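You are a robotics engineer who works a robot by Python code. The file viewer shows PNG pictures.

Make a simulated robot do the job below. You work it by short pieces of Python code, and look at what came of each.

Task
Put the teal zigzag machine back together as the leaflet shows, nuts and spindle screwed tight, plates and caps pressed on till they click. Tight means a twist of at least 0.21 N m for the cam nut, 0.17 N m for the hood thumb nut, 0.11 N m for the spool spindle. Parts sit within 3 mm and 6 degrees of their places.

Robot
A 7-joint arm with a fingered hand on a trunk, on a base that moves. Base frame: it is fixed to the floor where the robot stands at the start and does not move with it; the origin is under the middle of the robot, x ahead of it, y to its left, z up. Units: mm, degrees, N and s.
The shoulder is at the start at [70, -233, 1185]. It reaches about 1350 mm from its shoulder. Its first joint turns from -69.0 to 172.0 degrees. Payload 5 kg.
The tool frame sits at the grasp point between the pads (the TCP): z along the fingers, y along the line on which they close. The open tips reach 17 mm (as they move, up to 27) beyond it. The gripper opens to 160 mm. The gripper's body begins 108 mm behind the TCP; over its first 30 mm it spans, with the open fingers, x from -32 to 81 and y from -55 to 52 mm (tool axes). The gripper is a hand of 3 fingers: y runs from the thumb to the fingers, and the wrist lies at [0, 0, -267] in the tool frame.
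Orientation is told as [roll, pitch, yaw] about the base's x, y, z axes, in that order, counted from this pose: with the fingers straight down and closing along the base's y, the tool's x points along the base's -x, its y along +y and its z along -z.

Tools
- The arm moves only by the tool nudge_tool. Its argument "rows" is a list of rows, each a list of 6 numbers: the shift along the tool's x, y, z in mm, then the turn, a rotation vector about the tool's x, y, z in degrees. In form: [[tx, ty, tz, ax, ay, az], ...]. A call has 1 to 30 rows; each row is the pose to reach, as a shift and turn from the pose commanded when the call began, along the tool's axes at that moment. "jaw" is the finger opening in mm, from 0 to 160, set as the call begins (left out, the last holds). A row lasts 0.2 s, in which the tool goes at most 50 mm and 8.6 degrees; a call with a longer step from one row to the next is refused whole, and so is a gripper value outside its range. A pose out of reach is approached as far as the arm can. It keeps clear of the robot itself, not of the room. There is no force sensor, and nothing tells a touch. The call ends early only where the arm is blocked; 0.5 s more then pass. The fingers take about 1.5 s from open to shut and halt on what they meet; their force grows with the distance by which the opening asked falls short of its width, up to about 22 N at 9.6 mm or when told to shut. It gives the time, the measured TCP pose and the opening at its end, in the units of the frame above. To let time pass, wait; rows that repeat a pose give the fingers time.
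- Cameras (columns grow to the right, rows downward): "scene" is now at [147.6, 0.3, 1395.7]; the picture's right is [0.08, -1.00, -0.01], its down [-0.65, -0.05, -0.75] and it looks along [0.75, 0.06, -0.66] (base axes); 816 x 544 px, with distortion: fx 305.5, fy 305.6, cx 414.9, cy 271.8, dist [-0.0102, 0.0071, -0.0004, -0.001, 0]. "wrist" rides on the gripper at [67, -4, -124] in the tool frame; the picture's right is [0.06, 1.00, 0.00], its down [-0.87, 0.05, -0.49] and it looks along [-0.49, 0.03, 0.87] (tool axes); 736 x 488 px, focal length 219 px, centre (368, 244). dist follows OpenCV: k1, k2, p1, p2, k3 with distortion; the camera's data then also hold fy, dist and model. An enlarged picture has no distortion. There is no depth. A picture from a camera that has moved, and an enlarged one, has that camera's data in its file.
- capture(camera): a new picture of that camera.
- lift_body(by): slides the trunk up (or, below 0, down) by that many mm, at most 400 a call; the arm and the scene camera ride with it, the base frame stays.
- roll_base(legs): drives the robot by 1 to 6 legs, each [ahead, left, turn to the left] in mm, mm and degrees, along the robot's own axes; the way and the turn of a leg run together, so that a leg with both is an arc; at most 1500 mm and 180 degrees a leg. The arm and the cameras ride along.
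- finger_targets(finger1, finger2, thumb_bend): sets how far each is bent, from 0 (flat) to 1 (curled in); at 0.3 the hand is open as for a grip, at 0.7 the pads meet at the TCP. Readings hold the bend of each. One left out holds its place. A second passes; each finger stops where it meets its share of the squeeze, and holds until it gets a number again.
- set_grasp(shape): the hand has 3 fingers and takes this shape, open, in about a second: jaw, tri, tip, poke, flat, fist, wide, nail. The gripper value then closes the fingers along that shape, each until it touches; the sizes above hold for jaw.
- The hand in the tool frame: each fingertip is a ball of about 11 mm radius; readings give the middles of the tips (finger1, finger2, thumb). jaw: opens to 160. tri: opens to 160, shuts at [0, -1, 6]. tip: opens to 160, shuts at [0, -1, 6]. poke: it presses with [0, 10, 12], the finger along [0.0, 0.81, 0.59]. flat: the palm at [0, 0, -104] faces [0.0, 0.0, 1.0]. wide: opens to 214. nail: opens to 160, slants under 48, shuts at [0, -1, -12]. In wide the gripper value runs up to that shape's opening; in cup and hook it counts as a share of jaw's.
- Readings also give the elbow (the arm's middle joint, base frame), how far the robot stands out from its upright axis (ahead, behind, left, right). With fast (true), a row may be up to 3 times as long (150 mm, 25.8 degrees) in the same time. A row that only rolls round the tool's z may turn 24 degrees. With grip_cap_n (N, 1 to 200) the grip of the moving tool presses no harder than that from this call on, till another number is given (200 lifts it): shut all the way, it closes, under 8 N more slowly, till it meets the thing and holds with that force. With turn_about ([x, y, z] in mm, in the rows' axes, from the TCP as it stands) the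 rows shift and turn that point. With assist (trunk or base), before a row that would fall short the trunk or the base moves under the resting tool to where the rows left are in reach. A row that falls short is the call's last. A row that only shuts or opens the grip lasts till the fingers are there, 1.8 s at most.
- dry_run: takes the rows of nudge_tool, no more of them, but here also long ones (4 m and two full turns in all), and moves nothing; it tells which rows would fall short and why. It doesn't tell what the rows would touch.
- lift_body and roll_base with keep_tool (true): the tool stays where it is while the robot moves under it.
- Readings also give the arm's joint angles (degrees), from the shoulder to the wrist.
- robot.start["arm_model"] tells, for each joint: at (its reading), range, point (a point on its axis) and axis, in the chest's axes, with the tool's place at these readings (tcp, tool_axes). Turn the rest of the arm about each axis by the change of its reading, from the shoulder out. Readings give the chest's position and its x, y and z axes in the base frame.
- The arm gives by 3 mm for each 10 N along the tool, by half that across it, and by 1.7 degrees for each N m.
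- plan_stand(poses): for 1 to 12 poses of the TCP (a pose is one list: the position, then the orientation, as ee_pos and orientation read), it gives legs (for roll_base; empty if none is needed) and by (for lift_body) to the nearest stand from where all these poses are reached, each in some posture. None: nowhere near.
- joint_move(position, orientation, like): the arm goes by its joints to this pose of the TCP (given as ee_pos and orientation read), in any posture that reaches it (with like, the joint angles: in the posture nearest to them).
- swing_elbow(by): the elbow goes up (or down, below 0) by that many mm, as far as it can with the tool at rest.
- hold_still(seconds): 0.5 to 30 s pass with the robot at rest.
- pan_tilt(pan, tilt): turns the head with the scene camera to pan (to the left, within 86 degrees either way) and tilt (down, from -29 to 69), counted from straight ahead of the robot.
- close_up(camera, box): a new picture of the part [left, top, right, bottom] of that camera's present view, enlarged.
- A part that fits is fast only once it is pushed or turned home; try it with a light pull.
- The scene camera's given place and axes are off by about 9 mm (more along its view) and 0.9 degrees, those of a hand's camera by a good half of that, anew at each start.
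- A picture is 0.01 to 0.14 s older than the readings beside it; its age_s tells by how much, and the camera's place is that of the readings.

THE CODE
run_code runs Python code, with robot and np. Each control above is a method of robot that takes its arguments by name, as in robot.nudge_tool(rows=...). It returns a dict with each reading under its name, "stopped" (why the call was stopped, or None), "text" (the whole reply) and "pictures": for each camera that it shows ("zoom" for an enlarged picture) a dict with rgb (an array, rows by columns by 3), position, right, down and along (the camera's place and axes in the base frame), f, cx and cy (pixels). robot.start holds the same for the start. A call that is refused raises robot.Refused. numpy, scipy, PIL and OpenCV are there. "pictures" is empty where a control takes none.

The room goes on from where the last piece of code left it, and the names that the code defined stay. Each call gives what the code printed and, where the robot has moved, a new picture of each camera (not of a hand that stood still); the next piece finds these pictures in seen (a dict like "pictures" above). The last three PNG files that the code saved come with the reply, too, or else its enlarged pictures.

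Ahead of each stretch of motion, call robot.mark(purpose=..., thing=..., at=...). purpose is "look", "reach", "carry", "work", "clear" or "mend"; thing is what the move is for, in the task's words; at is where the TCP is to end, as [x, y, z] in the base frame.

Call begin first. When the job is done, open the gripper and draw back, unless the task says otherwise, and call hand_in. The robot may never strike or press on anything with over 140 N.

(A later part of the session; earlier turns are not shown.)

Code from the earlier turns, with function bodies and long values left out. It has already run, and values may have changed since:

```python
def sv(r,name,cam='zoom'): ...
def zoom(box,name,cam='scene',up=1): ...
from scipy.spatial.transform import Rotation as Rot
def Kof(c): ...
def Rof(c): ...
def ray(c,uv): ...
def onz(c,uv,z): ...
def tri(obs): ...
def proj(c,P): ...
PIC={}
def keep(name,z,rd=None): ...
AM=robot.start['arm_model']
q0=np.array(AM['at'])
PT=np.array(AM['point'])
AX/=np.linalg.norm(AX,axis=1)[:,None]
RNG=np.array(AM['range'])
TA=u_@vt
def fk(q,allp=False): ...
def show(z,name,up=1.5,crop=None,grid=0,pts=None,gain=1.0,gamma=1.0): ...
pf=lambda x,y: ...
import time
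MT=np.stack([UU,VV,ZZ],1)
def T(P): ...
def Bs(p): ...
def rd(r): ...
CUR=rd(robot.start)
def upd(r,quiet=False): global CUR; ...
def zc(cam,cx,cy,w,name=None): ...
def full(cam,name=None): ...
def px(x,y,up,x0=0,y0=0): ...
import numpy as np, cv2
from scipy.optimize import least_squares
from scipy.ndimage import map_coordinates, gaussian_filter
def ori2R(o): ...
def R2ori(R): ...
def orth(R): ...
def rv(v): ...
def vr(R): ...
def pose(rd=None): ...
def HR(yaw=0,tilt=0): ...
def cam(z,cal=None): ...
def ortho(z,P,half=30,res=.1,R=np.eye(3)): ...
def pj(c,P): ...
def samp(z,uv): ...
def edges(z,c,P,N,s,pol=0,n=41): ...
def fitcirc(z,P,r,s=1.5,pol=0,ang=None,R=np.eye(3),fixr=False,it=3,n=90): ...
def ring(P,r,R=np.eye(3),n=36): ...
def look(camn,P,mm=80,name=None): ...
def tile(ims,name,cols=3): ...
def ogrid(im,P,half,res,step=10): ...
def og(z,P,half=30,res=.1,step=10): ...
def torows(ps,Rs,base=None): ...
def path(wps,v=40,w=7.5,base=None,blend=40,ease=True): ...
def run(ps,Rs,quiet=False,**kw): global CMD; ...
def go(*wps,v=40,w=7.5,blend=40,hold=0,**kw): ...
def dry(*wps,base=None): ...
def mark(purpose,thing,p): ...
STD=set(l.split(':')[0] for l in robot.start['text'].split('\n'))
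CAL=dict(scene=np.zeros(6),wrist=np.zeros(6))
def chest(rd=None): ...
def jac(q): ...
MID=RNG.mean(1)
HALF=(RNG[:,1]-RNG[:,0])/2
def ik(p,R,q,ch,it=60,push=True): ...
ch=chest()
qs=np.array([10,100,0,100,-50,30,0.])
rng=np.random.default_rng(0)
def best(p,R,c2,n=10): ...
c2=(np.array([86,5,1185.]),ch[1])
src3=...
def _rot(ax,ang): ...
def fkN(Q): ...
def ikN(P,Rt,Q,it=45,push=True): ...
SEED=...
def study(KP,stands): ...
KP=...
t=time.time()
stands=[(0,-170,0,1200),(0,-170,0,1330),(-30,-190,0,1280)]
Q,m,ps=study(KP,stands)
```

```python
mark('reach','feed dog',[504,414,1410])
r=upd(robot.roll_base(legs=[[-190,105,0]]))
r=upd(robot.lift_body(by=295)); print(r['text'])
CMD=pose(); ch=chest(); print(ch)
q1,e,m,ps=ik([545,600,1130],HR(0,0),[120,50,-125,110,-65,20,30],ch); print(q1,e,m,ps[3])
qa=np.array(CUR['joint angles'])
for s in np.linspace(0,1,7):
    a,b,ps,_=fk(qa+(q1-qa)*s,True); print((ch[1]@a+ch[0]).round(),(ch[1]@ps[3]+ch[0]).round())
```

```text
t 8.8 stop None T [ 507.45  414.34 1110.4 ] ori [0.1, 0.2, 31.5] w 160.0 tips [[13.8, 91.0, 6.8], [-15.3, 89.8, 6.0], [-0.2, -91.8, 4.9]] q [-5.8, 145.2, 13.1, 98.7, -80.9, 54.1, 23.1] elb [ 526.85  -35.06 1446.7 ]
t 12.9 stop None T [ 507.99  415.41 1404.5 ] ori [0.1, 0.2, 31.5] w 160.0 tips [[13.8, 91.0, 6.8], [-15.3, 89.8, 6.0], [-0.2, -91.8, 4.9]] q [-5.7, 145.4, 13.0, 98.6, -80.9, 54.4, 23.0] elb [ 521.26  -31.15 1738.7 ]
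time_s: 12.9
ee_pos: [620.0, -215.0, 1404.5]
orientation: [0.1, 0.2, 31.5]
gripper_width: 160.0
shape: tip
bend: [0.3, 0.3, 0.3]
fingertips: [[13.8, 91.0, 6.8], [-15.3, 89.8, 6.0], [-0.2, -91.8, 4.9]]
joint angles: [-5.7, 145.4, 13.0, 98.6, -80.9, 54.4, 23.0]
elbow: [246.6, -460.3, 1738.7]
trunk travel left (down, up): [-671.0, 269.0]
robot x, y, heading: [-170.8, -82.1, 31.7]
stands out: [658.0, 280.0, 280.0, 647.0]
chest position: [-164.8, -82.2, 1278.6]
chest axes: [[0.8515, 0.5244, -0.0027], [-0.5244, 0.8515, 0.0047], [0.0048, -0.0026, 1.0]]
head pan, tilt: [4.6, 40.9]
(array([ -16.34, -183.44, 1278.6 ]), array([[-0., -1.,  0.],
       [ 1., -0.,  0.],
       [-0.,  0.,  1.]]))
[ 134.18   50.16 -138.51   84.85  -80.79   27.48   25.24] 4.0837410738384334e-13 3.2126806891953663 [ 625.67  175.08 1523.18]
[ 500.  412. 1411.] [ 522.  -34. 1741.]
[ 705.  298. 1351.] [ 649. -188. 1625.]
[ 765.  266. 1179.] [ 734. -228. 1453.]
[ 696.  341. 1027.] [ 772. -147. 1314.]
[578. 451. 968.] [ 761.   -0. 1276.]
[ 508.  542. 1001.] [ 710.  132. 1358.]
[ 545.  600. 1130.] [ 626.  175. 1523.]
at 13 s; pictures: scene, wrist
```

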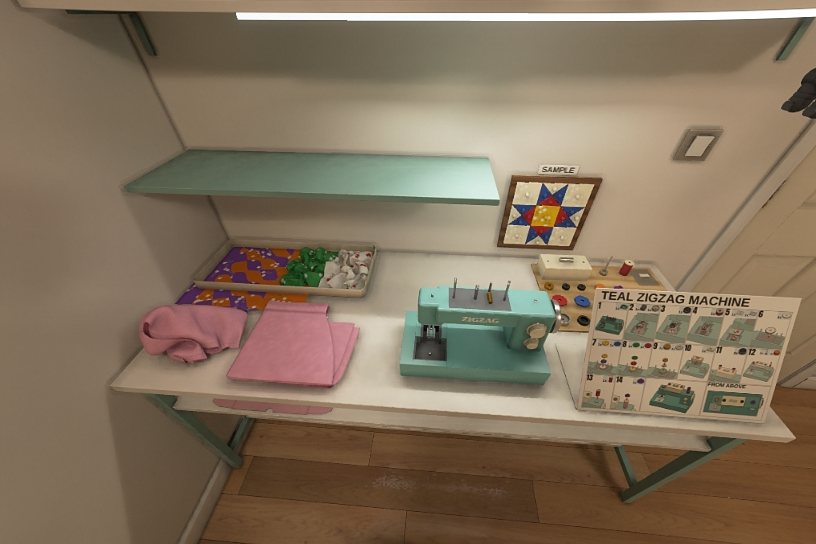

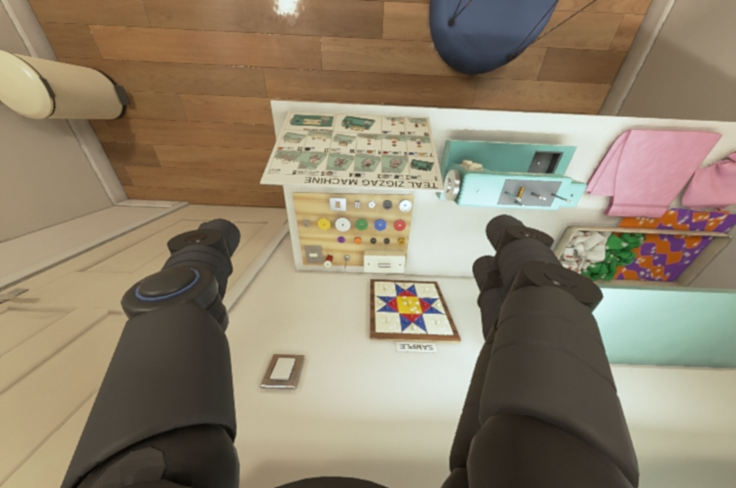

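```python
S3=full('scene','s3');W3=full('wrist','w3')
for n,P in dict(top=(90,490,960),bay=(-25,460,820),trayL=(430,700,770),trayB=(620,820,790)).items():
    look('scene',P,100,'s3_'+n)
for n,P in dict(trayL=(440,700,770),trayR=(640,720,770),top=(90,490,970),bay=(-25,440,820)).items():
    look('wrist',P,100,'w3_'+n)
p0=pose()[0]
for tgt in ([545,600,1130],[520,470,1200],[450,450,1200],[480,520,1150],[400,500,1150],[350,450,1200],[520,350,1200],[520,380,1130]):
    q1,e,m,ps=ik(tgt,HR(0,0),[120,50,-125,110,-65,20,30],ch)
    pts=np.array([ch[1]@fk(qa+(q1-qa)*s)[0]+ch[0] for s in np.linspace(0,1,21)])
    d=(np.array(tgt)-p0);d/=np.linalg.norm(d)
    print(tgt,q1.round(),round(e),round(m),'low',pts[pts[:,2].argmin()].round(),'dev',np.linalg.norm(np.cross(pts-p0,d),axis=1).max().round())
dry(([545,600,1130],HR(0,0)),([537,605,790],None))
```

```text
[545, 600, 1130] [ 134.   50. -139.   85.  -81.   27.   25.] 0 3 low [558. 471. 968.] dev 351.0
[520, 470, 1200] [ 154.   55. -147.  104.  -84.   30.   33.] 2 0 low [ 527.  397. 1041.] dev 306.0
[450, 450, 1200] [ 152.   55. -141.  111.  -84.   30.   42.] 0 0 low [ 490.  388. 1063.] dev 309.0
[480, 520, 1150] [ 142.   54. -139.  101.  -81.   27.   37.] 0 3 low [ 531.  411. 1015.] dev 329.0
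[400, 500, 1150] [ 142.   51. -136.  109.  -78.   28.   48.] 0 6 low [ 473.  414. 1033.] dev 322.0
[350, 450, 1200] [ 149.   49. -135.  116.  -78.   33.   55.] 0 6 low [ 465.  386. 1079.] dev 304.0
[520, 350, 1200] [ 170.   65. -147.  119.  -84.   30.   36.] 106 0 low [ 541.  338. 1109.] dev 245.0
[520, 380, 1130] [ 159.   67. -147.  118.  -84.   23.   38.] 43 0 low [ 536.  340. 1045.] dev 276.0
every row is in reach
fingertips at the last pose, as now bent (base frame): [[735.0, -71.0, 787.0], [761.0, -55.0, 787.0], [844.0, -218.0, 788.0]]
at 13 s; pictures: scene, wrist, 077_zoom.png, 079_zoom.png, 081_zoom.png
```

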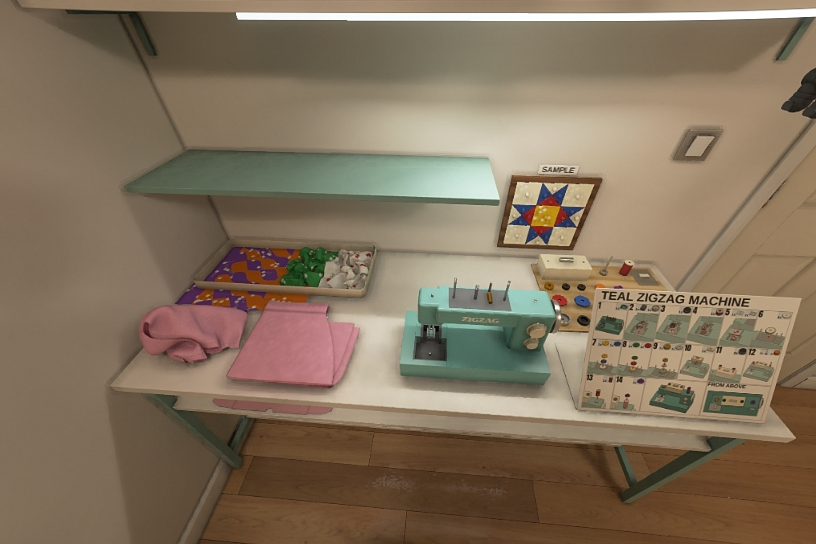

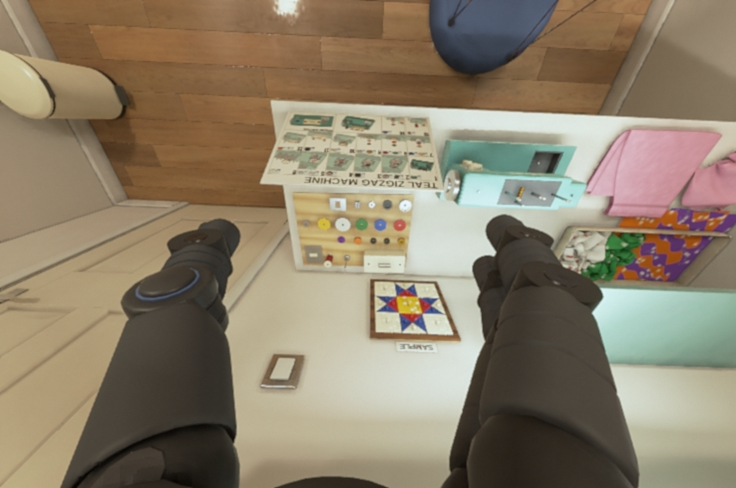

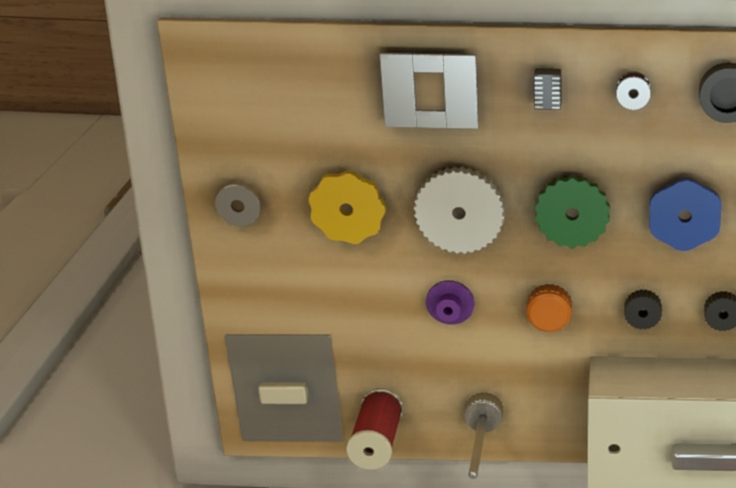

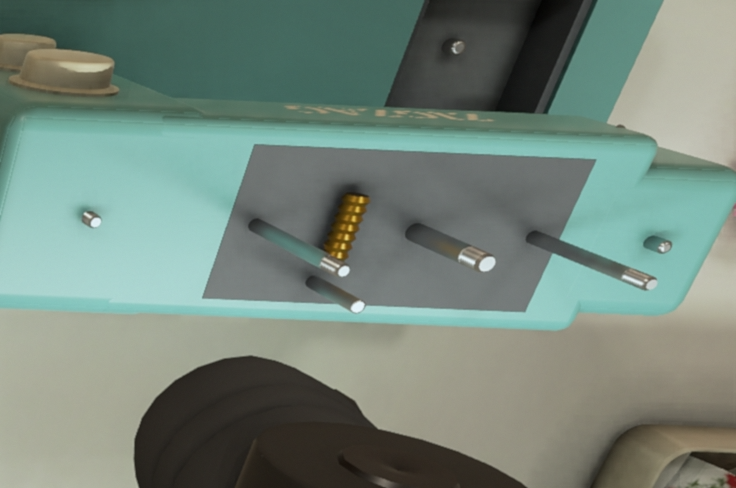

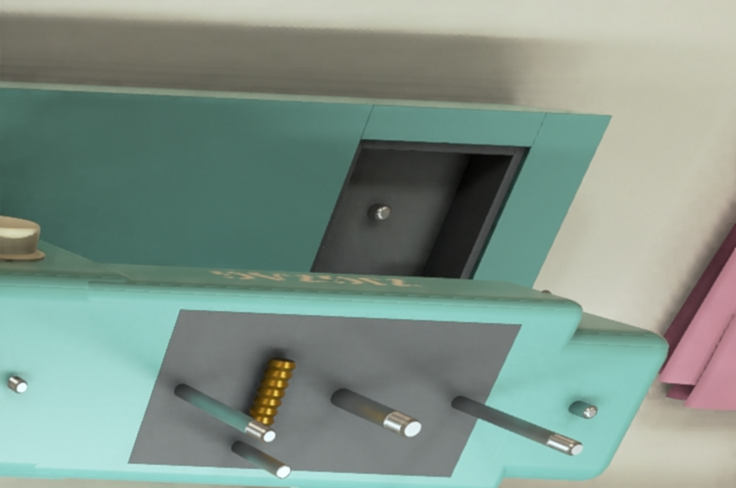

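```python
tgt=[400,470,1170]
q1,e,m,ps=ik(tgt,HR(0,0),[120,50,-125,110,-65,20,30],ch); print(q1,m)
mark('reach','feed dog',tgt)
try:
    r=upd(robot.joint_move(position=[float(x) for x in Bs(tgt)],orientation=[float(x) for x in R2ori(MT@HR(0,0))],like=[float(x) for x in q1])); print(r['text'])
    CMD=(np.array(tgt,float),HR(0,0))
except robot.Refused as ex: print('refused',ex)
```

```text
[ 146.17   52.33 -136.96  112.25  -79.87   29.08   48.93] 4.132725297971845
t 26.0 stop None T [ 399.96  469.78 1169.8 ] ori [0.4, -0.1, 31.5] w 160.0 tips [[13.8, 91.0, 6.8], [-15.3, 89.8, 6.0], [-0.2, -91.8, 4.9]] q [146.7, 52.1, -136.9, 113.1, -79.6, 29.2, 50.1] elb [ 639.02  107.39 1572.8 ]
time_s: 26.0
ee_pos: [609.7, -94.5, 1169.8]
orientation: [0.4, -0.1, 31.5]
gripper_width: 160.0
shape: tip
bend: [0.3, 0.3, 0.3]
fingertips: [[13.8, 91.0, 6.8], [-15.3, 89.8, 6.0], [-0.2, -91.8, 4.9]]
joint angles: [146.7, 52.1, -136.9, 113.1, -79.6, 29.2, 50.1]
elbow: [426.3, -488.0, 1572.8]
trunk travel left (down, up): [-671.0, 269.0]
robot x, y, heading: [-170.8, -82.1, 31.7]
stands out: [720.0, 280.0, 280.0, 770.0]
chest position: [-164.1, -82.9, 1281.2]
chest axes: [[0.8515, 0.5244, -0.0033], [-0.5244, 0.8515, 0.005], [0.0055, -0.0025, 1.0]]
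head pan, tilt: [4.6, 40.9]
at 26 s; pictures: scene, wrist
```

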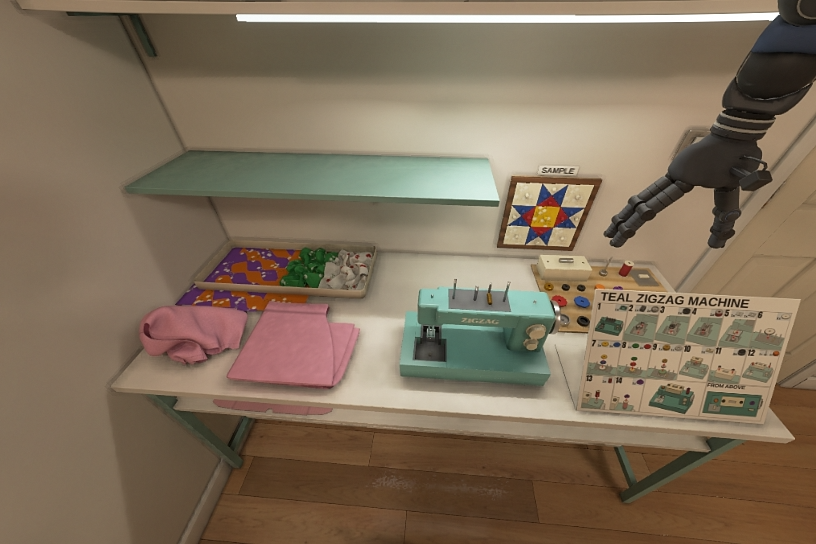

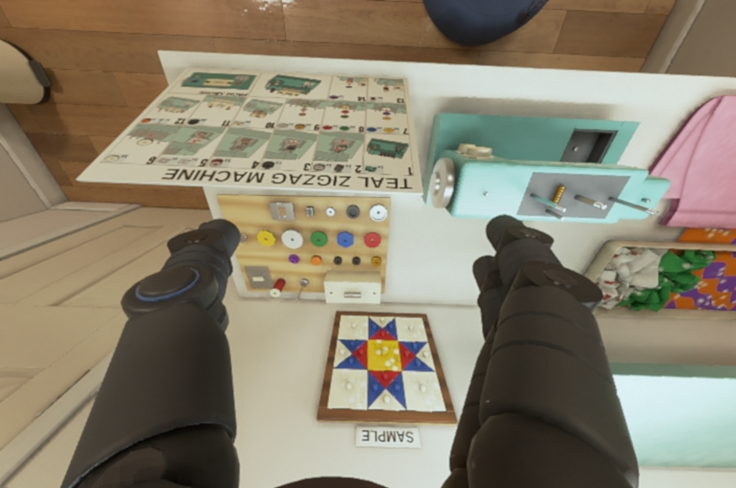

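```python
W4=full('wrist','w4')
for n,P in dict(trayL=(440,700,770),trayR=(600,720,770),top=(90,490,970),bay=(-25,440,820)).items():
    look('wrist',P,100,'w4_'+n)
mark('reach','feed dog',[537,615,900])
r=go(([480,615,1085],None),([537,615,900],HR(0,0)),jaw=36,blend=60)
W5=full('wrist','w5')
z=look('wrist',pose()[0],110,'w5_hand');show(z,'a.png',up=1.2,gamma=.7)
z=look('scene',pose()[0]+[0,0,140],200,'s5_hand');show(z,'b.png',up=1.2,gamma=.7)
for z in (W3,W4,W5):
    p,R=pose(z['rd']); c=cam(z); print(R.T@(c['position']-p), vr(R.T@Rof(c)))
```

```text
t 28.7 stop None T [536.72 614.59 899.3 ] ori [0.0, 0.1, 31.5] w 36.3 tips [[15.3, 26.5, 6.2], [-15.4, 25.3, 5.3], [-0.1, -29.1, 3.6]] q [112.5, 54.2, -129.2, 86.4, -70.2, 13.9, 30.2] elb [ 650.83  216.47 1394.6 ]
NOTE None ["joints allow a turn about the tool's z of: [140.0, -200.0]"]
  err [-0.28 -0.41 -0.7 ] [-0.1  0.  -0.1]
[  67.8    -2.72 -124.67] [-23.66 -22.05  84.18]
[  67.97   -4.38 -123.95] [-23.46 -22.23  84.35]
[  67.48   -5.46 -124.88] [-23.62 -22.11  84.29]
at 29 s; pictures: scene, wrist, a.png, b.png
```

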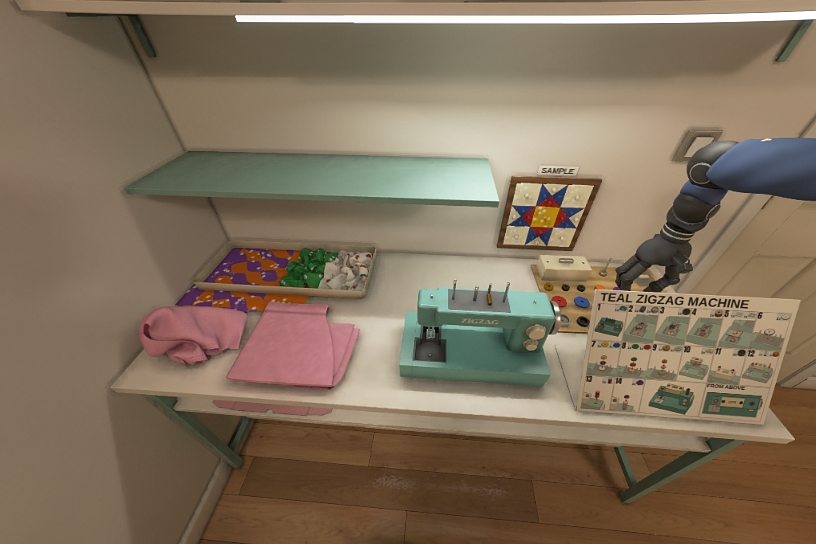

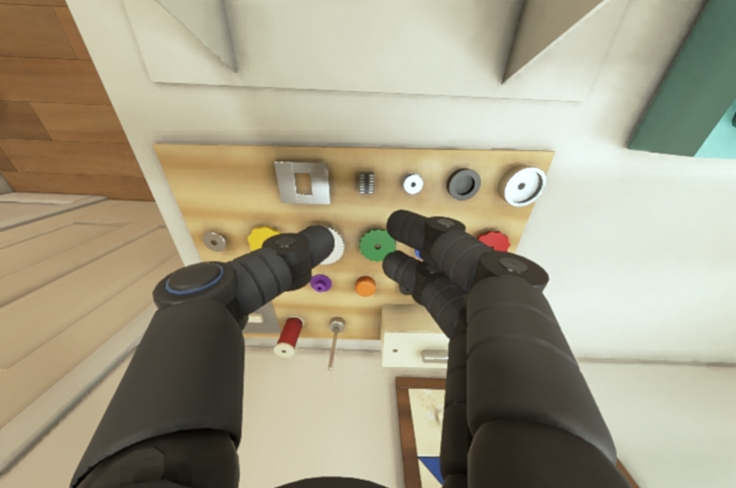

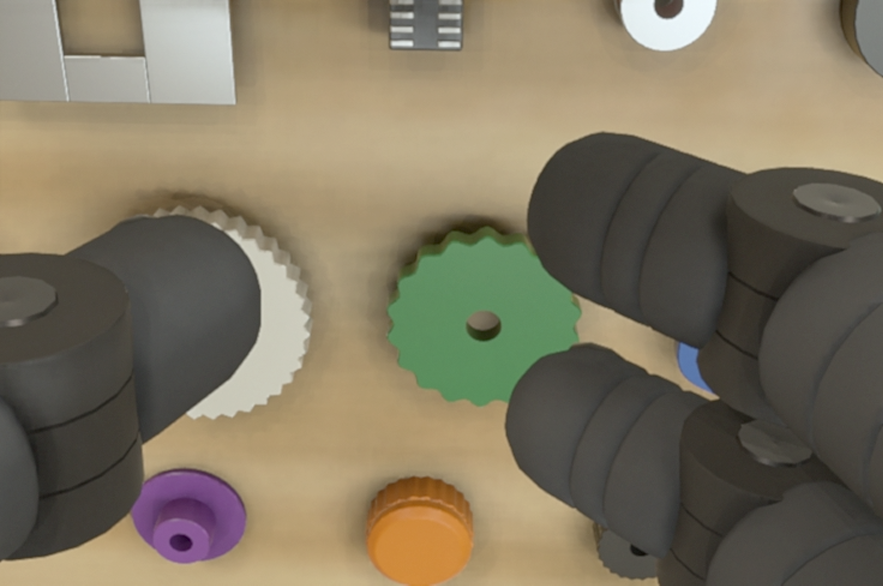

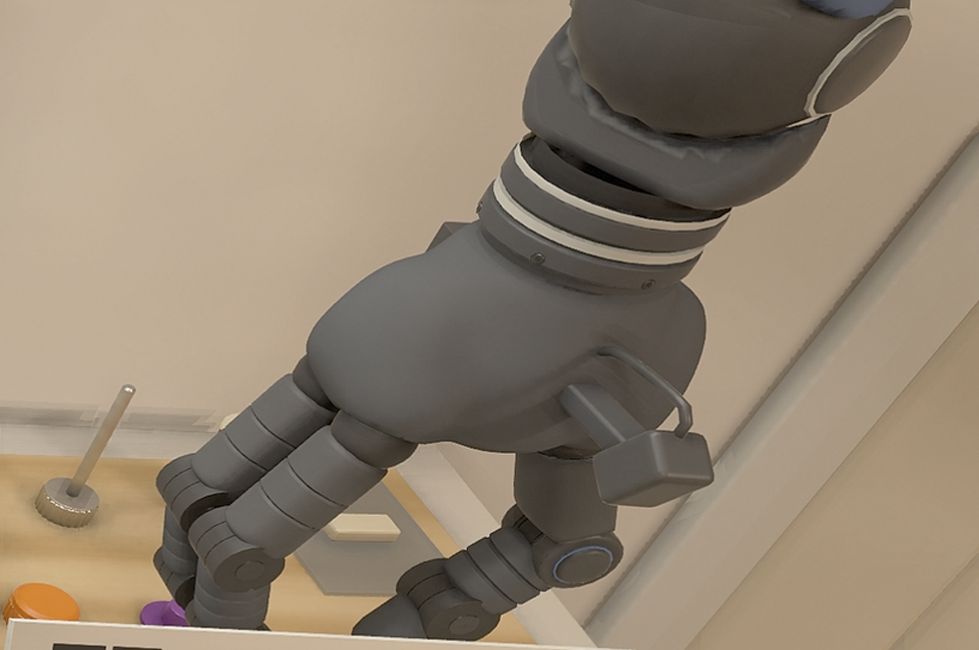

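```python
print(CUR['bend'])
STD.add("joints allow a turn about the tool's z of")
for n,P in dict(a=(575,605,780),b=(480,605,780),c=(395,603,780),d=(520,686,780),e=(720,690,780),f=(560,755,780),g=(590,835,800),h=(450,825,820)).items():
    look('wrist',P,150,'w5_'+n)
src4=r'''
def hough(z,P,r,rng_=6,pol=0,step=.35,R=np.eye(3)):
    c=cam(z);half=rng_+r+2;res=step;im=gaussian_filter(ortho(z,P,half,res,R).astype(np.float32),(1,1,0));n=im.shape[0]
    gy,gx=np.gradient(im,axis=(0,1));a=np.linspace(0,2*np.pi,32,endpoint=False)
    g=np.arange(-rng_,rng_+1e-6,step);X,Y=np.meshgrid(g,g);sc=[]
    for t in a:
        ix=np.round((X+r*np.cos(t))/res+(n-1)/2).astype(int);iy=np.round(-(Y+r*np.sin(t))/res+(n-1)/2).astype(int)
        d=gx[iy,ix]*np.cos(t)-gy[iy,ix]*np.sin(t);m=np.linalg.norm(d,axis=-1)
        if pol: m=m*(np.sign(d.sum(-1))==pol)
        sc.append(np.sqrt(m))
    sc=np.mean(sc,0);k=np.unravel_index(sc.argmax(),sc.shape)
    return np.array(P,float)+X[k]*R[:,0]+Y[k]*R[:,1],sc.max()
def inview(z,P,m=25):
    c=cam(z);uv=pj(c,np.array(P,float))[0];h,w=z['rgb'].shape[:2]
    return (np.array(P)-c['position'])@c['along']>0 and m<uv[0]<w-m and m<uv[1]<h-m
def find(z,P,r,pol=0,rng_=6,s=.8,**kw):
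    P2,sc=hough(z,P,r,rng_,pol,R=kw.get('R',np.eye(3)));f=fitcirc(z,P2,r,s,pol,**kw);f['sc']=sc;return f
def thumb(z,f,half=None,px_=110,label=''):
    half=half or f['r']*2;res=2*half/px_;im=ortho(z,f['P'],half,res).copy();n=im.shape[0]
    for x,y in ring([0,0,0],f['r'],n=16)[:,:2]: cv2.circle(im,(int(round((x/res+(n-1)/2)*16)),int(round((-y/res+(n-1)/2)*16))),12,(255,0,255),-1,cv2.LINE_AA,4)
    cv2.putText(im,label,(1,9),0,.33,(0,255,255),1);return im
'''
open('lib4.py','w').write(src4); exec(src4)
F=dict(red=([373,680,781],4.2,1),blue=([446,683,781],4.2,1),green=([517,686,781],4.2,1),gear=([588,689,781],4.2,1),yellow=([659,692,781],4.2,1),washer=([727,694,779],4.2,1),
 nutC=([357,750,781],4.2,1),nut1=([415,752,781],3.1,1),nut2=([468,754,781],3.1,1),purple=([596,758,783],2.7,1),bobbin=([485,605,781],3.1,1),hoodR=([481,828,823],3.8,1),hoodL=([360,823,823],3.8,1),spool=([641,842,825],3.2,1),
 postL=([25.6,488,1017],2.1,-1),postC=([77.6,488,998],2.9,-1),postR=([147.6,488,1017],2.1,-1),postF=([113.5,512.4,986],2.6,-1))
OBS=[];ims=[]
for pn,z in PIC.items():
    if pn.startswith('s0') or z.get('dist') is not None or z['f']<500 or 'hand' in pn: continue
    if pn=='w1_tray': continue
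    for fn,(P,r_,pol) in F.items():
        if not inview(z,P,40): continue
        try: f=find(z,P,r_,pol,rng_=13 if z['cam']=='scene' else 9)
        except Exception as ex: continue
        if f['mad']<.1 and abs(f['r']/r_-1)<.25 and f['sc']>1.3 and f['n']>60:
            OBS.append((pn,fn,f['uv'],f['r'])); ims.append(thumb(z,f,label=f'{len(OBS)-1} {pn[:2]} {fn}',px_=90))
print(len(OBS)); tile(ims,'a.png',cols=15)
```

```text
[0.62, 0.62, 0.61]
42
at 29 s; pictures: a.png
```

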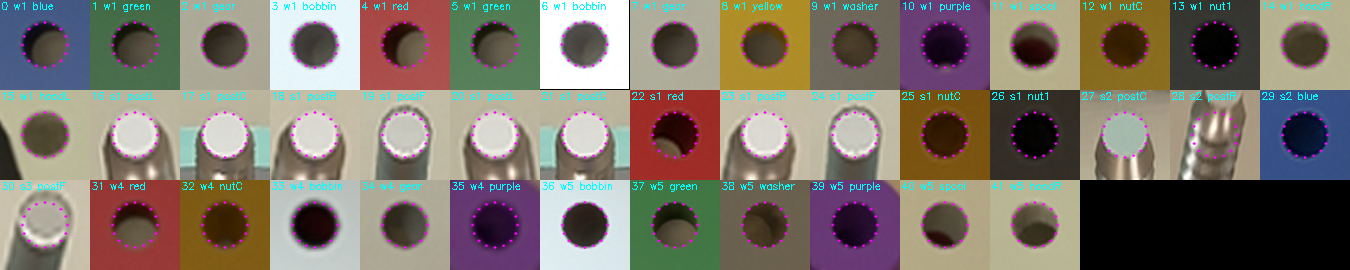

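```python
src5=r'''
def collect(names,rng_,feats=None,sheet=None):
    out=[];ims=[]
    for pn in names:
        z=PIC[pn];c=cam(z)
        for fn,(P,r_,pol) in F.items():
            if feats and fn not in feats: continue
            if not inview(z,P,30): continue
            pxs=np.linalg.norm(np.array(P)-c['position'])/c['f']
            try: f=find(z,P,r_,pol,rng_=rng_,s=max(.8,2*pxs))
            except Exception as ex: continue
            if f['mad']<.3*pxs+.04 and abs(f['r']/r_-1)<.2 and f['sc']>1.3 and f['n']>60:
                out.append((pn,fn,f['uv'],f['r'])); ims.append(thumb(z,f,label=f'{pn[:3]} {fn}',px_=80))
    if sheet and ims: tile(ims,sheet,cols=16)
    return out
def BA(OBS,sp=.4,sr=.05,fixcal=False,verbose=True,use_ee=False):
    fs=sorted({o[1] for o in OBS});gs=sorted({o[0].split('_')[0] for o in OBS});nf=len(fs)
    Z=[PIC[o[0]] for o in OBS];Rn=np.array([orth(MT.T@Rof(z)) for z in Z]);Pn=np.array([T(z['position']) for z in Z])
    if use_ee:
        for i,z in enumerate(Z):
            if z['cam']=='wrist': p,R=pose(z['rd']);Pn[i]=p+R@WP;Rn[i]=R@WR
    ci=np.array([z['cam']=='scene' for z in Z]).astype(int);fi=np.array([fs.index(o[1]) for o in OBS]);gi=np.array([gs.index(o[0].split('_')[0]) for o in OBS])
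    uv=np.array([o[2] for o in OBS]);ff=np.array([z['f'] for z in Z]);cc=np.array([[z['cx'],z['cy']] for z in Z])
    c0=np.array([CAL['wrist'],CAL['scene']])
    def res(x,raw=False):
        cal=x[:12].reshape(2,6);X=x[12:12+3*nf].reshape(-1,3);G=x[12+3*nf:].reshape(-1,6)
        p=Pn+np.einsum('nij,nj->ni',Rn,cal[ci,:3])+G[gi,:3];R=Rot.from_rotvec(np.radians(G[gi,3:])).as_matrix()@Rn@Rot.from_rotvec(np.radians(cal[ci,3:])).as_matrix()
        q=np.einsum('nji,nj->ni',R,X[fi]-p);e=q[:,:2]/q[:,2:]*ff[:,None]+cc-uv
        if raw: return e
        e=e/.4;e=e/(1+(e**2).sum(1,keepdims=True)/9)**.25
        pr=((cal-c0)*1e3).ravel() if fixcal else (cal/[[3,3,3,.35,.35,.35],[5,5,7,.55,.55,.55]]).ravel()
        return np.r_[e.ravel(),pr,(G/[sp,sp,sp,sr,sr,sr]).ravel(),((X-X0)/30).ravel()]
    X0=np.array([F[f][0] for f in fs],float);x0=np.r_[c0.ravel(),X0.ravel(),np.zeros(6*len(gs))]
    so=least_squares(res,x0,x_scale='jac');x=so.x;sd=np.sqrt(np.diag(np.linalg.inv(so.jac.T@so.jac)));e=res(x,True)
    out=dict(cal=dict(wrist=x[:6],scene=x[6:12]),X=dict(zip(fs,x[12:12+3*nf].reshape(-1,3))),G=dict(zip(gs,x[12+3*nf:].reshape(-1,6))),e=np.linalg.norm(e,axis=1),sd=sd,cost=so.cost,sX=dict(zip(fs,sd[12:12+3*nf].reshape(-1,3))))
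    if verbose:
        print('cost',round(so.cost,1),'n',len(OBS),'median px',np.median(out['e']).round(2));print('wrist',x[:6],'sd',sd[:6]);print('scene',x[6:12],'sd',sd[6:12])
        print('outliers',[(o[0],o[1],round(k,1)) for o,k in zip(OBS,out['e']) if k>1.5])
    return out
def adopt(b):
    CAL.update(b['cal'])
    for k,v in b['X'].items(): F[k]=(v,)+tuple(F[k][1:])
'''
open('lib5.py','w').write(src5); exec(src5)
names=[n for n,z in PIC.items() if not n.startswith('s0') and z.get('dist') is None and z['f']>600 and 'hand' not in n and n!='w1_tray']
OBS=collect(names,13)
b=BA(OBS); OBS=[o for o,e in zip(OBS,b['e']) if e<3]; b=BA(OBS); adopt(b)
OBS=collect(names,2.5,sheet='a.png'); b=BA(OBS); OBS=[o for o,e in zip(OBS,b['e']) if e<2]; b=BA(OBS); adopt(b)
for k in b['X']: print(k,b['X'][k],b['sX'][k],np.median([o[3] for o in OBS if o[1]==k]).round(2))
for k,v in b['G'].items(): print(k,v)
WP=np.array([67.7,-4,-124.4]);WR=rv([-23.63,-22.15,84.3])
b2=BA(OBS,use_ee=True)
for k,v in b2['G'].items(): print(k,v)
```

```text
cost 752.2 n 120 median px 0.26
wrist [ 1.55  1.77  0.08  0.14 -0.88 -0.02] sd [2.44 2.46 2.57 0.08 0.07 0.14]
scene [ 1.    5.6  -0.79  0.62 -0.07 -0.73] sd [2.63 2.59 2.77 0.09 0.1  0.14]
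outliers [('s1_trayB', 'gear', np.float64(16.1)), ('s1_trayB', 'yellow', np.float64(18.8)), ('s2_top', 'postC', np.float64(2.6)), ('s2_top', 'postR', np.float64(12.5)), ('s2_trayL', 'nut2', np.float64(13.3)), ('s2_hood', 'nut2', np.float64(12.4)), ('s2_mTR', 'nut1', np.float64(13.1)), ('w3_top', 'postR', np.float64(3.8)), ('w3_top', 'postF', np.float64(27.5)), ('w4_top', 'postC', np.float64(6.6)), ('w4_top', 'postR', np.float64(32.3)), ('w4_top', 'postF', np.float64(22.5))]
cost 17.3 n 109 median px 0.11
wrist [ 2.31 -0.97  1.51  0.01 -0.93 -0.09] sd [2.44 2.47 2.58 0.08 0.07 0.15]
scene [ 3.74 -3.3  -3.86 -0.02 -0.33 -0.63] sd [2.64 2.75 2.83 0.13 0.11 0.14]
outliers []
cost 119.7 n 124 median px 0.14
wrist [ 1.6  -1.18  1.43  0.   -0.92 -0.15] sd [2.43 2.45 2.57 0.08 0.07 0.14]
scene [ 4.14 -4.48 -5.07 -0.13 -0.35 -0.67] sd [2.59 2.55 2.75 0.08 0.1  0.13]
outliers [('s1_trayB', 'green', np.float64(6.6)), ('s1_hood', 'green', np.float64(5.7)), ('s3_trayB', 'gear', np.float64(5.7)), ('w3_top', 'postR', np.float64(8.0))]
cost 20.3 n 120 median px 0.12
wrist [ 1.44 -1.21  1.37  0.01 -0.92 -0.15] sd [2.43 2.45 2.57 0.08 0.07 0.14]
scene [ 3.63 -4.5  -4.62 -0.15 -0.3  -0.69] sd [2.59 2.56 2.76 0.08 0.1  0.13]
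outliers []
blue [454.25 680.98 783.9 ] [2.49 2.58 2.56] 4.22
bobbin [491.32 604.48 782.22] [2.49 2.58 2.56] 2.88
gear [594.08 686.59 786.16] [2.5  2.6  2.61] 4.11
green [524.17 683.75 784.03] [2.49 2.58 2.57] 4.22
hoodL [367.27 824.46 824.73] [2.55 2.6  2.59] 3.97
hoodR [489.13 829.28 825.07] [2.54 2.59 2.59] 4.0
nut1 [423.44 749.82 781.93] [2.51 2.59 2.57] 3.3
nut2 [475.39 751.87 782.03] [2.51 2.59 2.58] 3.25
nutC [366.48 747.55 781.8 ] [2.52 2.6  2.58] 4.22
postC [  79.22  486.72 1004.15] [2.47 2.66 2.57] 2.98
postF [114.83 511.31 991.87] [2.47 2.64 2.56] 2.55
postL [  26.52  489.87 1018.52] [ 4.14 19.87 22.38] 1.99
postR [ 149.76  490.85 1019.93] [ 4.55 19.9  22.27] 1.96
purple [601.25 756.98 784.25] [2.52 2.61 2.6 ] 3.05
red [382.31 678.14 783.77] [2.5  2.59 2.56] 4.22
spool [647.8  840.74 826.56] [2.56 2.64 2.62] 3.52
washer [731.72 692.11 782.49] [2.51 2.65 2.63] 4.24
yellow [663.94 689.42 784.38] [2.51 2.63 2.67] 4.13
s1 [ 0.05  0.12  0.02 -0.   -0.01  0.01]
s2 [ 0.22 -0.07 -0.11  0.02  0.   -0.  ]
s3 [-0.24 -0.04  0.12 -0.01  0.   -0.  ]
w1 [-0.35 -0.14  0.19 -0.01  0.03  0.07]
w3 [ 0.35 -0.09 -0.19  0.01 -0.05 -0.07]
w4 [ 0.02  0.16  0.14  0.01 -0.    0.01]
w5 [-0.04  0.06 -0.17 -0.01  0.01 -0.02]
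cost 20.4 n 120 median px 0.12
wrist [ 0.76 -1.69  1.39  0.03 -0.76  0.09] sd [2.43 2.45 2.57 0.08 0.07 0.14]
scene [ 2.89 -6.14 -4.8  -0.14 -0.33 -0.42] sd [2.59 2.55 2.77 0.08 0.1  0.13]
outliers []
s1 [ 0.31  0.11 -0.11 -0.01 -0.01  0.01]
s2 [-0.16 -0.19 -0.06  0.01  0.01  0.  ]
s3 [-0.13  0.09  0.21  0.    0.   -0.01]
w1 [-0.25  0.2   0.15  0.03  0.04 -0.  ]
w3 [-0.17 -0.31 -0.06 -0.    0.03  0.06]
w4 [ 0.49  0.05 -0.01 -0.02 -0.09 -0.05]
w5 [-0.08  0.04 -0.11 -0.01  0.01 -0.02]
at 29 s; pictures: a.png
```

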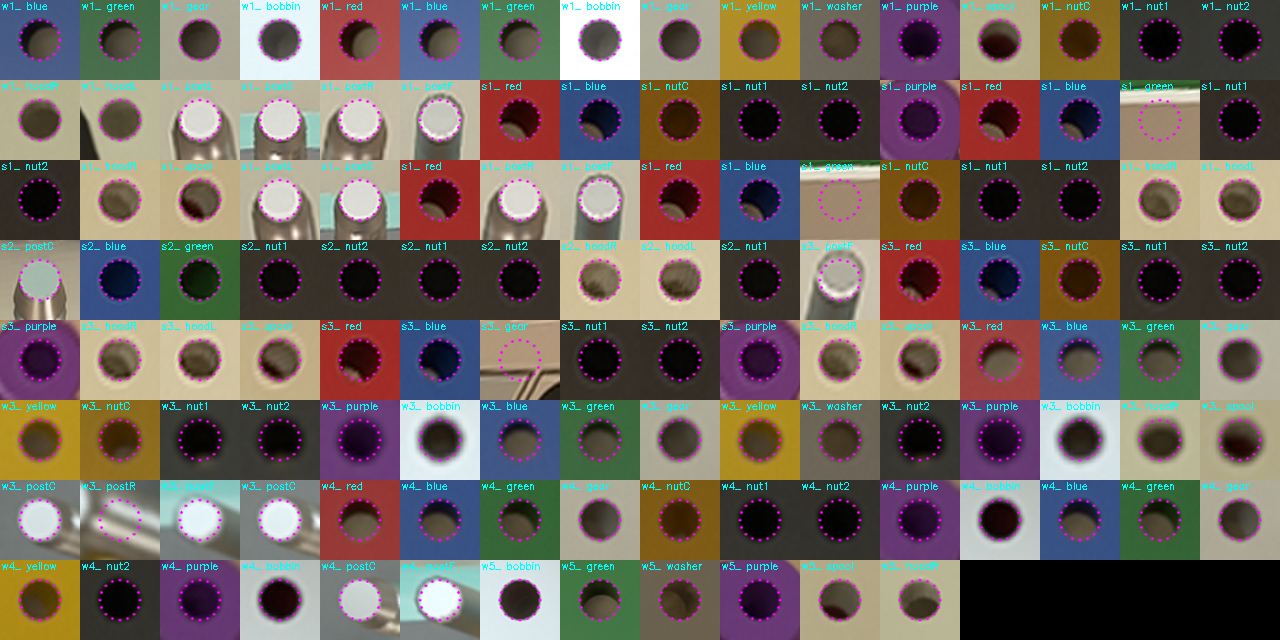

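```python
ims=[og(PIC['w5_a'],(542,607,782),22,.1,5),og(PIC['w5_a'],(612,611,781),35,.16,10),og(PIC['w5_b'],(491,604,782),22,.1,5),og(PIC['w5_c'],(436,602,782),26,.118,5),og(PIC['w5_c'],(372,600,785),26,.118,5),og(PIC['w4_trayR'],(612,611,781),35,.16,10)]
tile(ims,'a.png')
z=PIC['w4_trayR'];p=pj(cam(z),np.array([575,608,778.]))[0];show(z,'b.png',up=5,crop=[p[0]-130,p[1]-70,p[0]+130,p[1]+70],gamma=.8)
z=PIC['w5_a'];show(z,'c.png',up=1.7,gamma=.8)
```

```text
at 29 s; pictures: a.png, b.png, c.png
```

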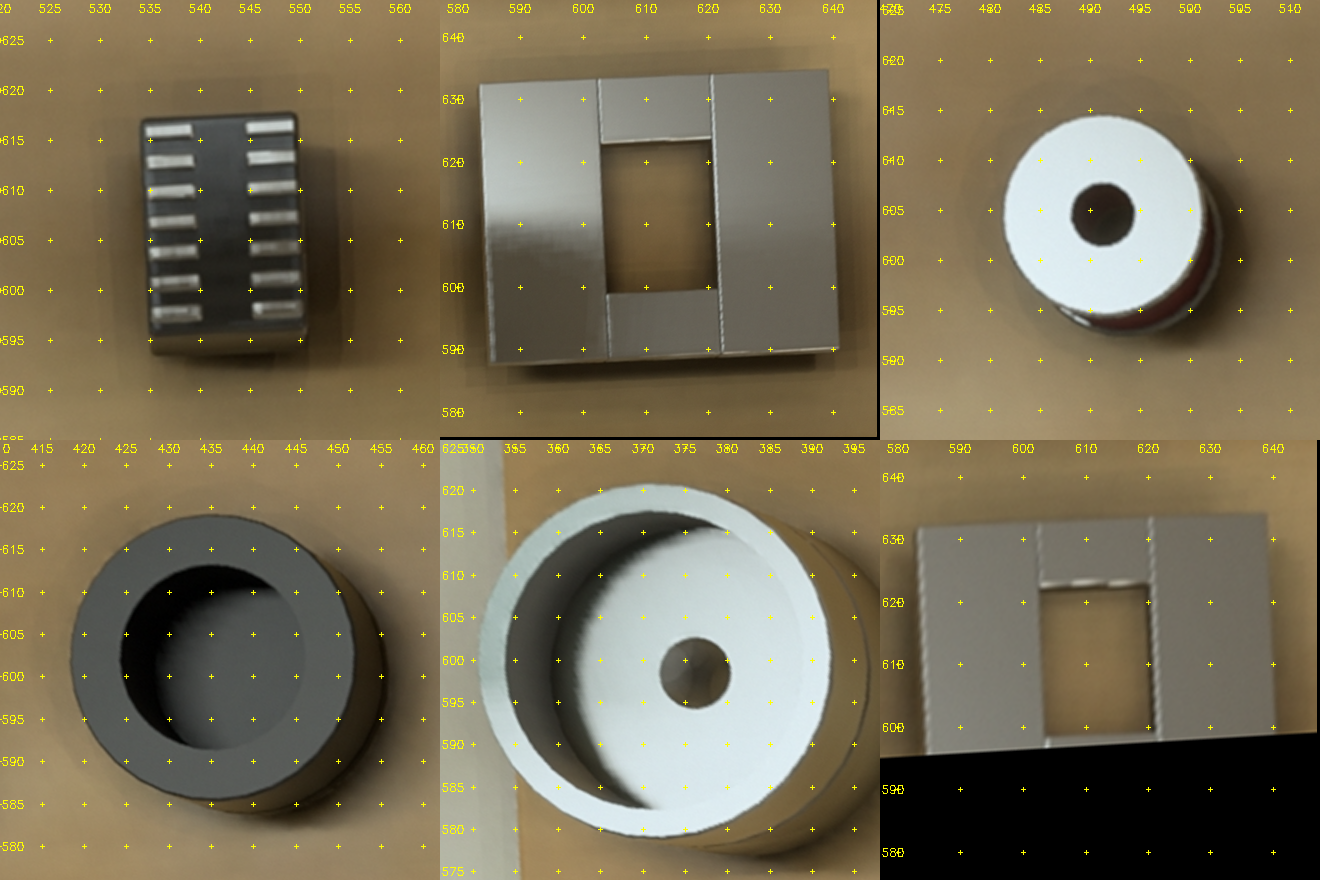

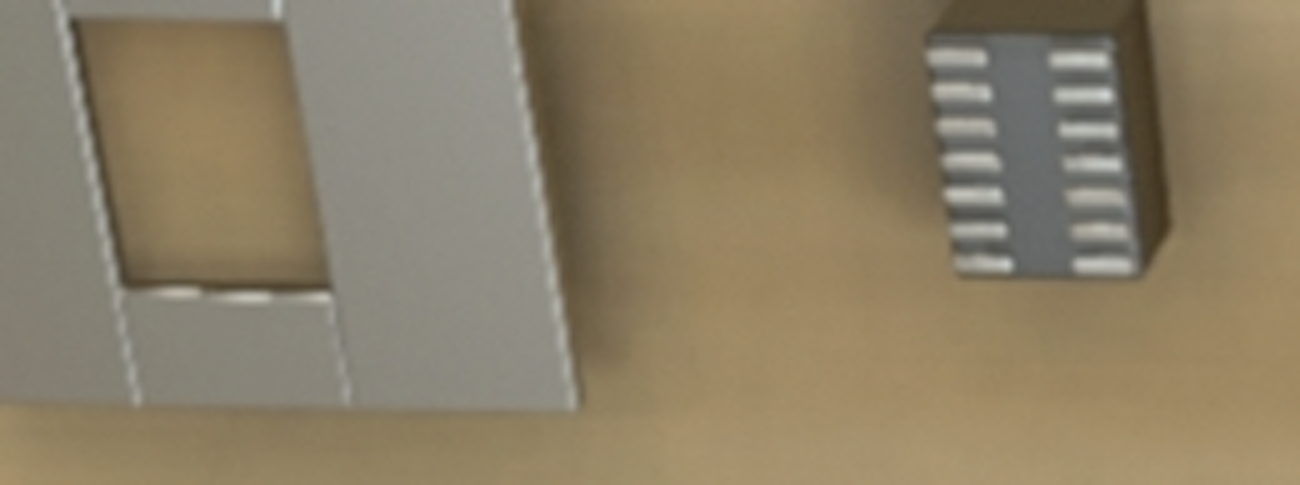

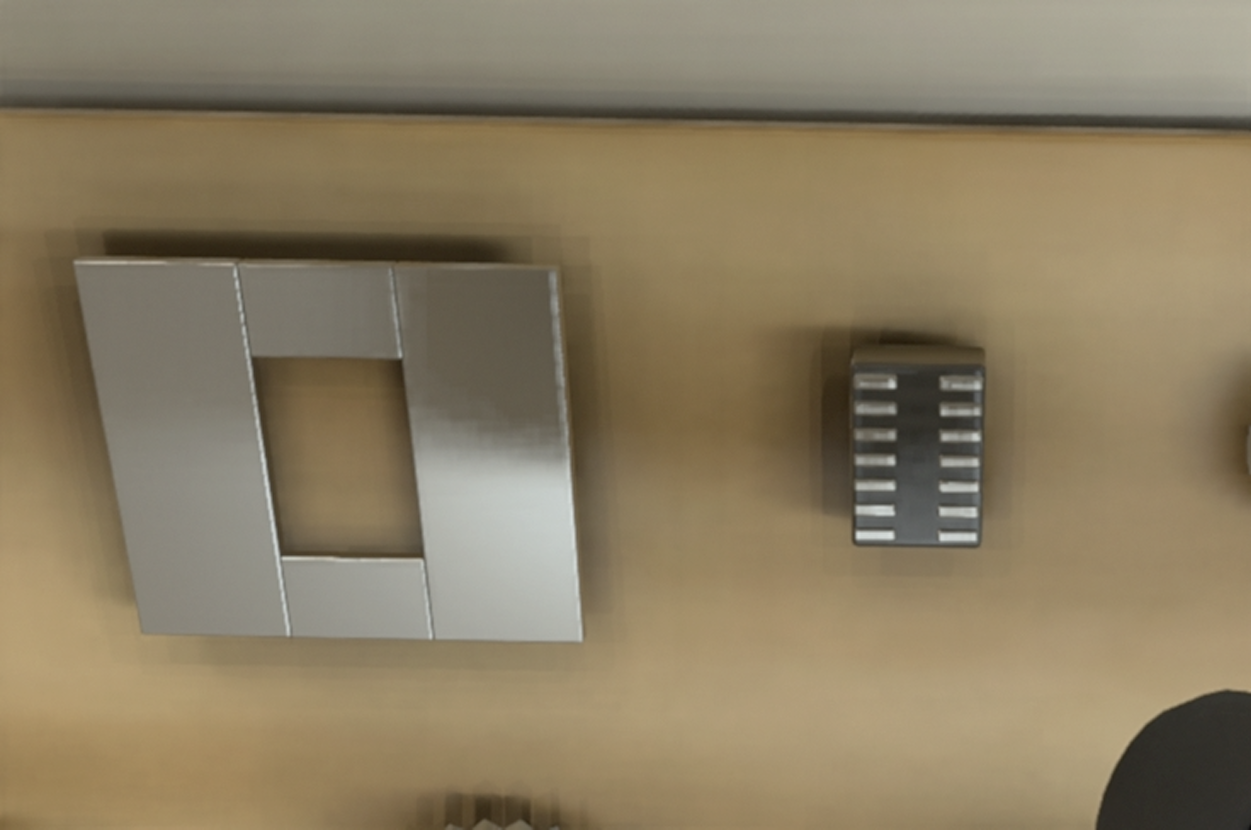

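```python
src6=r'''
def seg(a,b,n=12,m=.1):
    a=np.array(a,float);b=np.array(b,float);t=np.linspace(m,1-m,n)[:,None];return a+(b-a)*t,np.tile((b-a)/np.linalg.norm(b-a),(n,1))
def arc(P,r,a0=0,a1=360,n=40,R=np.eye(3)):
    a=np.radians(np.linspace(a0,a1,n,endpoint=False))[:,None];return np.array(P,float)+r*(np.cos(a)*R[:,0]+np.sin(a)*R[:,1]),-np.sin(a)*R[:,0]+np.cos(a)*R[:,1]
def rect(P,w,h,R=np.eye(3),sides='fblr',n=12):
    c=[np.array(P,float)+R@np.array([x*w/2,y*h/2,0]) for x,y in((-1,-1),(1,-1),(1,1),(-1,1))]
    return [seg(c[i],c[(i+1)%4],n) for i,k in enumerate('frbl') if k in sides]
def cat(L): return np.vstack([l[0] for l in L]),np.vstack([l[1] for l in L])
def fitmodel(pics,model,x0,sd,s=(1.5,.8,.5),sheet=None,mask=None,cams=None,tw=440,verbose=True,gamma=.8,pol=0):
    x0=np.array(x0,float);x=x0.copy();sd=np.array(sd,float);Z=[PIC[p] if isinstance(p,str) else p for p in pics];C=cams or [cam(z) for z in Z]
    for sm in s:
        D=[]
        for z,c in zip(Z,C):
            P,Tn=cat(model(x,c));uv=pj(c,P);t2=pj(c,P+Tn*.1)-uv;t2/=np.linalg.norm(t2,axis=1,keepdims=True);nn=np.c_[t2[:,1],-t2[:,0]]
            sp=max(2.5,sm*c['f']/np.mean((P-c['position'])@c['along']));t=np.linspace(-sp,sp,31)
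            v=np.mean([samp(z,uv[:,None]+t[None,:,None]*nn[:,None]+o*t2[:,None]) for o in(-1.5,0,1.5)],0)
            g=np.gradient(np.sqrt(v+4),axis=1);m=np.linalg.norm(g,axis=2)
            if pol: m=m*(np.sign(g.sum(2))==pol)
            bad=np.isnan(m).any(1);m=np.nan_to_num(m)
            k=np.clip((m*(1-.3*(t/sp)**2)).argmax(1),1,29);i=np.arange(len(P));a,b_,cc=m[i,k-1],m[i,k],m[i,k+1];dk=np.clip(.5*(a-cc)/(a-2*b_+cc-1e-9),-1,1)
            ok=~bad&(k>1)&(k<29)&(b_/(t[1]-t[0])>.045)
            if mask is not None: ok&=mask(P,c)
            D.append((ok,uv+(t[k]+dk*(t[1]-t[0]))[:,None]*nn,nn))
        def res(x):
            o=[]
            for c,(ok,q,nn) in zip(C,D):
                e=((pj(c,cat(model(x,c))[0])-q)*nn).sum(1)[ok]/.5;o.append(np.sign(e)*np.sqrt(2.25*np.log1p(e*e/2.25)))
            return np.r_[np.concatenate(o),(x-x0)/sd]
        so=least_squares(res,x,x_scale=np.minimum(sd,1));x=so.x
    es=[np.abs(((pj(c,cat(model(x,c))[0])-q)*nn).sum(1)[ok]) for c,(ok,q,nn) in zip(C,D)]
    if verbose: print('fit',x,'inl',[f'{(e<1).sum()}/{len(e)}' for e in es])
    if sheet is not None:
        for z,c,(ok,q,nn) in zip(Z,C,D): sheet.append(overlay(z,pj(c,cat(model(x,c))[0]),tw,ok,gamma))
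    return x
def overlay(z,uv,tw=440,ok=None,gamma=.8,pad=1.35):
    lo=uv.min(0);hi=uv.max(0);ce=(lo+hi)/2;h=max(hi-lo)*pad/2+4;k=tw/(2*h);M=np.array([[k,0,tw/2-k*ce[0]],[0,k,tw/2-k*ce[1]]])
    im=cv2.warpAffine((255*(z['rgb']/255.)**gamma).astype(np.uint8),M,(tw,tw),flags=cv2.INTER_CUBIC)
    for i,p in enumerate(uv@M[:,:2].T+M[:,2]): cv2.circle(im,(int(round(p[0]*16)),int(round(p[1]*16))),18,(255,0,255) if ok is None or ok[i] else (0,200,255),-1,cv2.LINE_AA,4)
    return im
def Rz(a): return rv([0,0,a])
def facing(P,c):
    d=c['position']-np.array(P);return np.degrees(np.arctan2(d[1],d[0]))
def cylm(x,c,rin=None):
    "x: u,v,ztop,r,zbottom[,rin]"
    a=facing(x[:3],c) if 'a0' not in c else c['a0'];c['a0']=a
    L=[arc(x[:3],x[3]),arc([x[0],x[1],x[4]],x[3],a-50,a+50,14)]
    if len(x)>5: L.append(arc(x[:3],x[5]))
    return L
'''
open('lib6.py','w').write(src6); exec(src6)
sh=[]
def dogm(x,c): return rect(x[:3],x[4],x[5],Rz(x[3]))+rect([x[0],x[1],x[6]],x[4],x[5],Rz(x[3]),'f')
xd=fitmodel(['w5_a','w4_trayR','w1_a'],dogm,[542.3,606.7,783,2.3,16,22,770],[3,3,3,2,1,1,3],sheet=sh,tw=300)
def plm(x,c): return rect(x[:3],x[4],x[5],Rz(x[3]))+rect(np.array(x[:3])+Rz(x[3])@[0,x[8],0],x[6],x[7],Rz(x[3]))
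xp=fitmodel(['w5_a','w3_trayR','w1_a'],plm,[612.3,611.3,780,2.3,56,45,18,24,0],[3,3,3,2,1,1,1,1,1],sheet=sh,tw=300)
xh=fitmodel(['w5_c','w4_trayL','s1_trayL'],cylm,[372.5,599.6,788,20.5,770,17.5],[3,3,4,1,3,1],s=(2.5,1.2,.6),sheet=sh,tw=300)
xc=fitmodel(['w5_c','w4_trayL','s2_trayL'],cylm,[435.2,602.3,782,16.7,770,10.9],[3,3,4,1,3,1],sheet=sh,tw=300)
tile(sh,'a.png',cols=6)
```

```text
fit [542.48 606.97 780.73   2.78  15.15  20.74 766.28] inl ['41/55', '39/48', '53/57']
fit [612.65 611.66 779.09   2.52  56.42  45.48  18.05  24.07   0.16] inl ['89/96', '48/83', '94/96']
fit [372.41 599.56 786.45  20.63 768.76  17.46] inl ['89/93', '80/88', '75/90']
fit [435.33 602.16 782.46  16.79 771.59  10.82] inl ['86/93', '80/94', '91/94']
at 29 s; pictures: a.png
```

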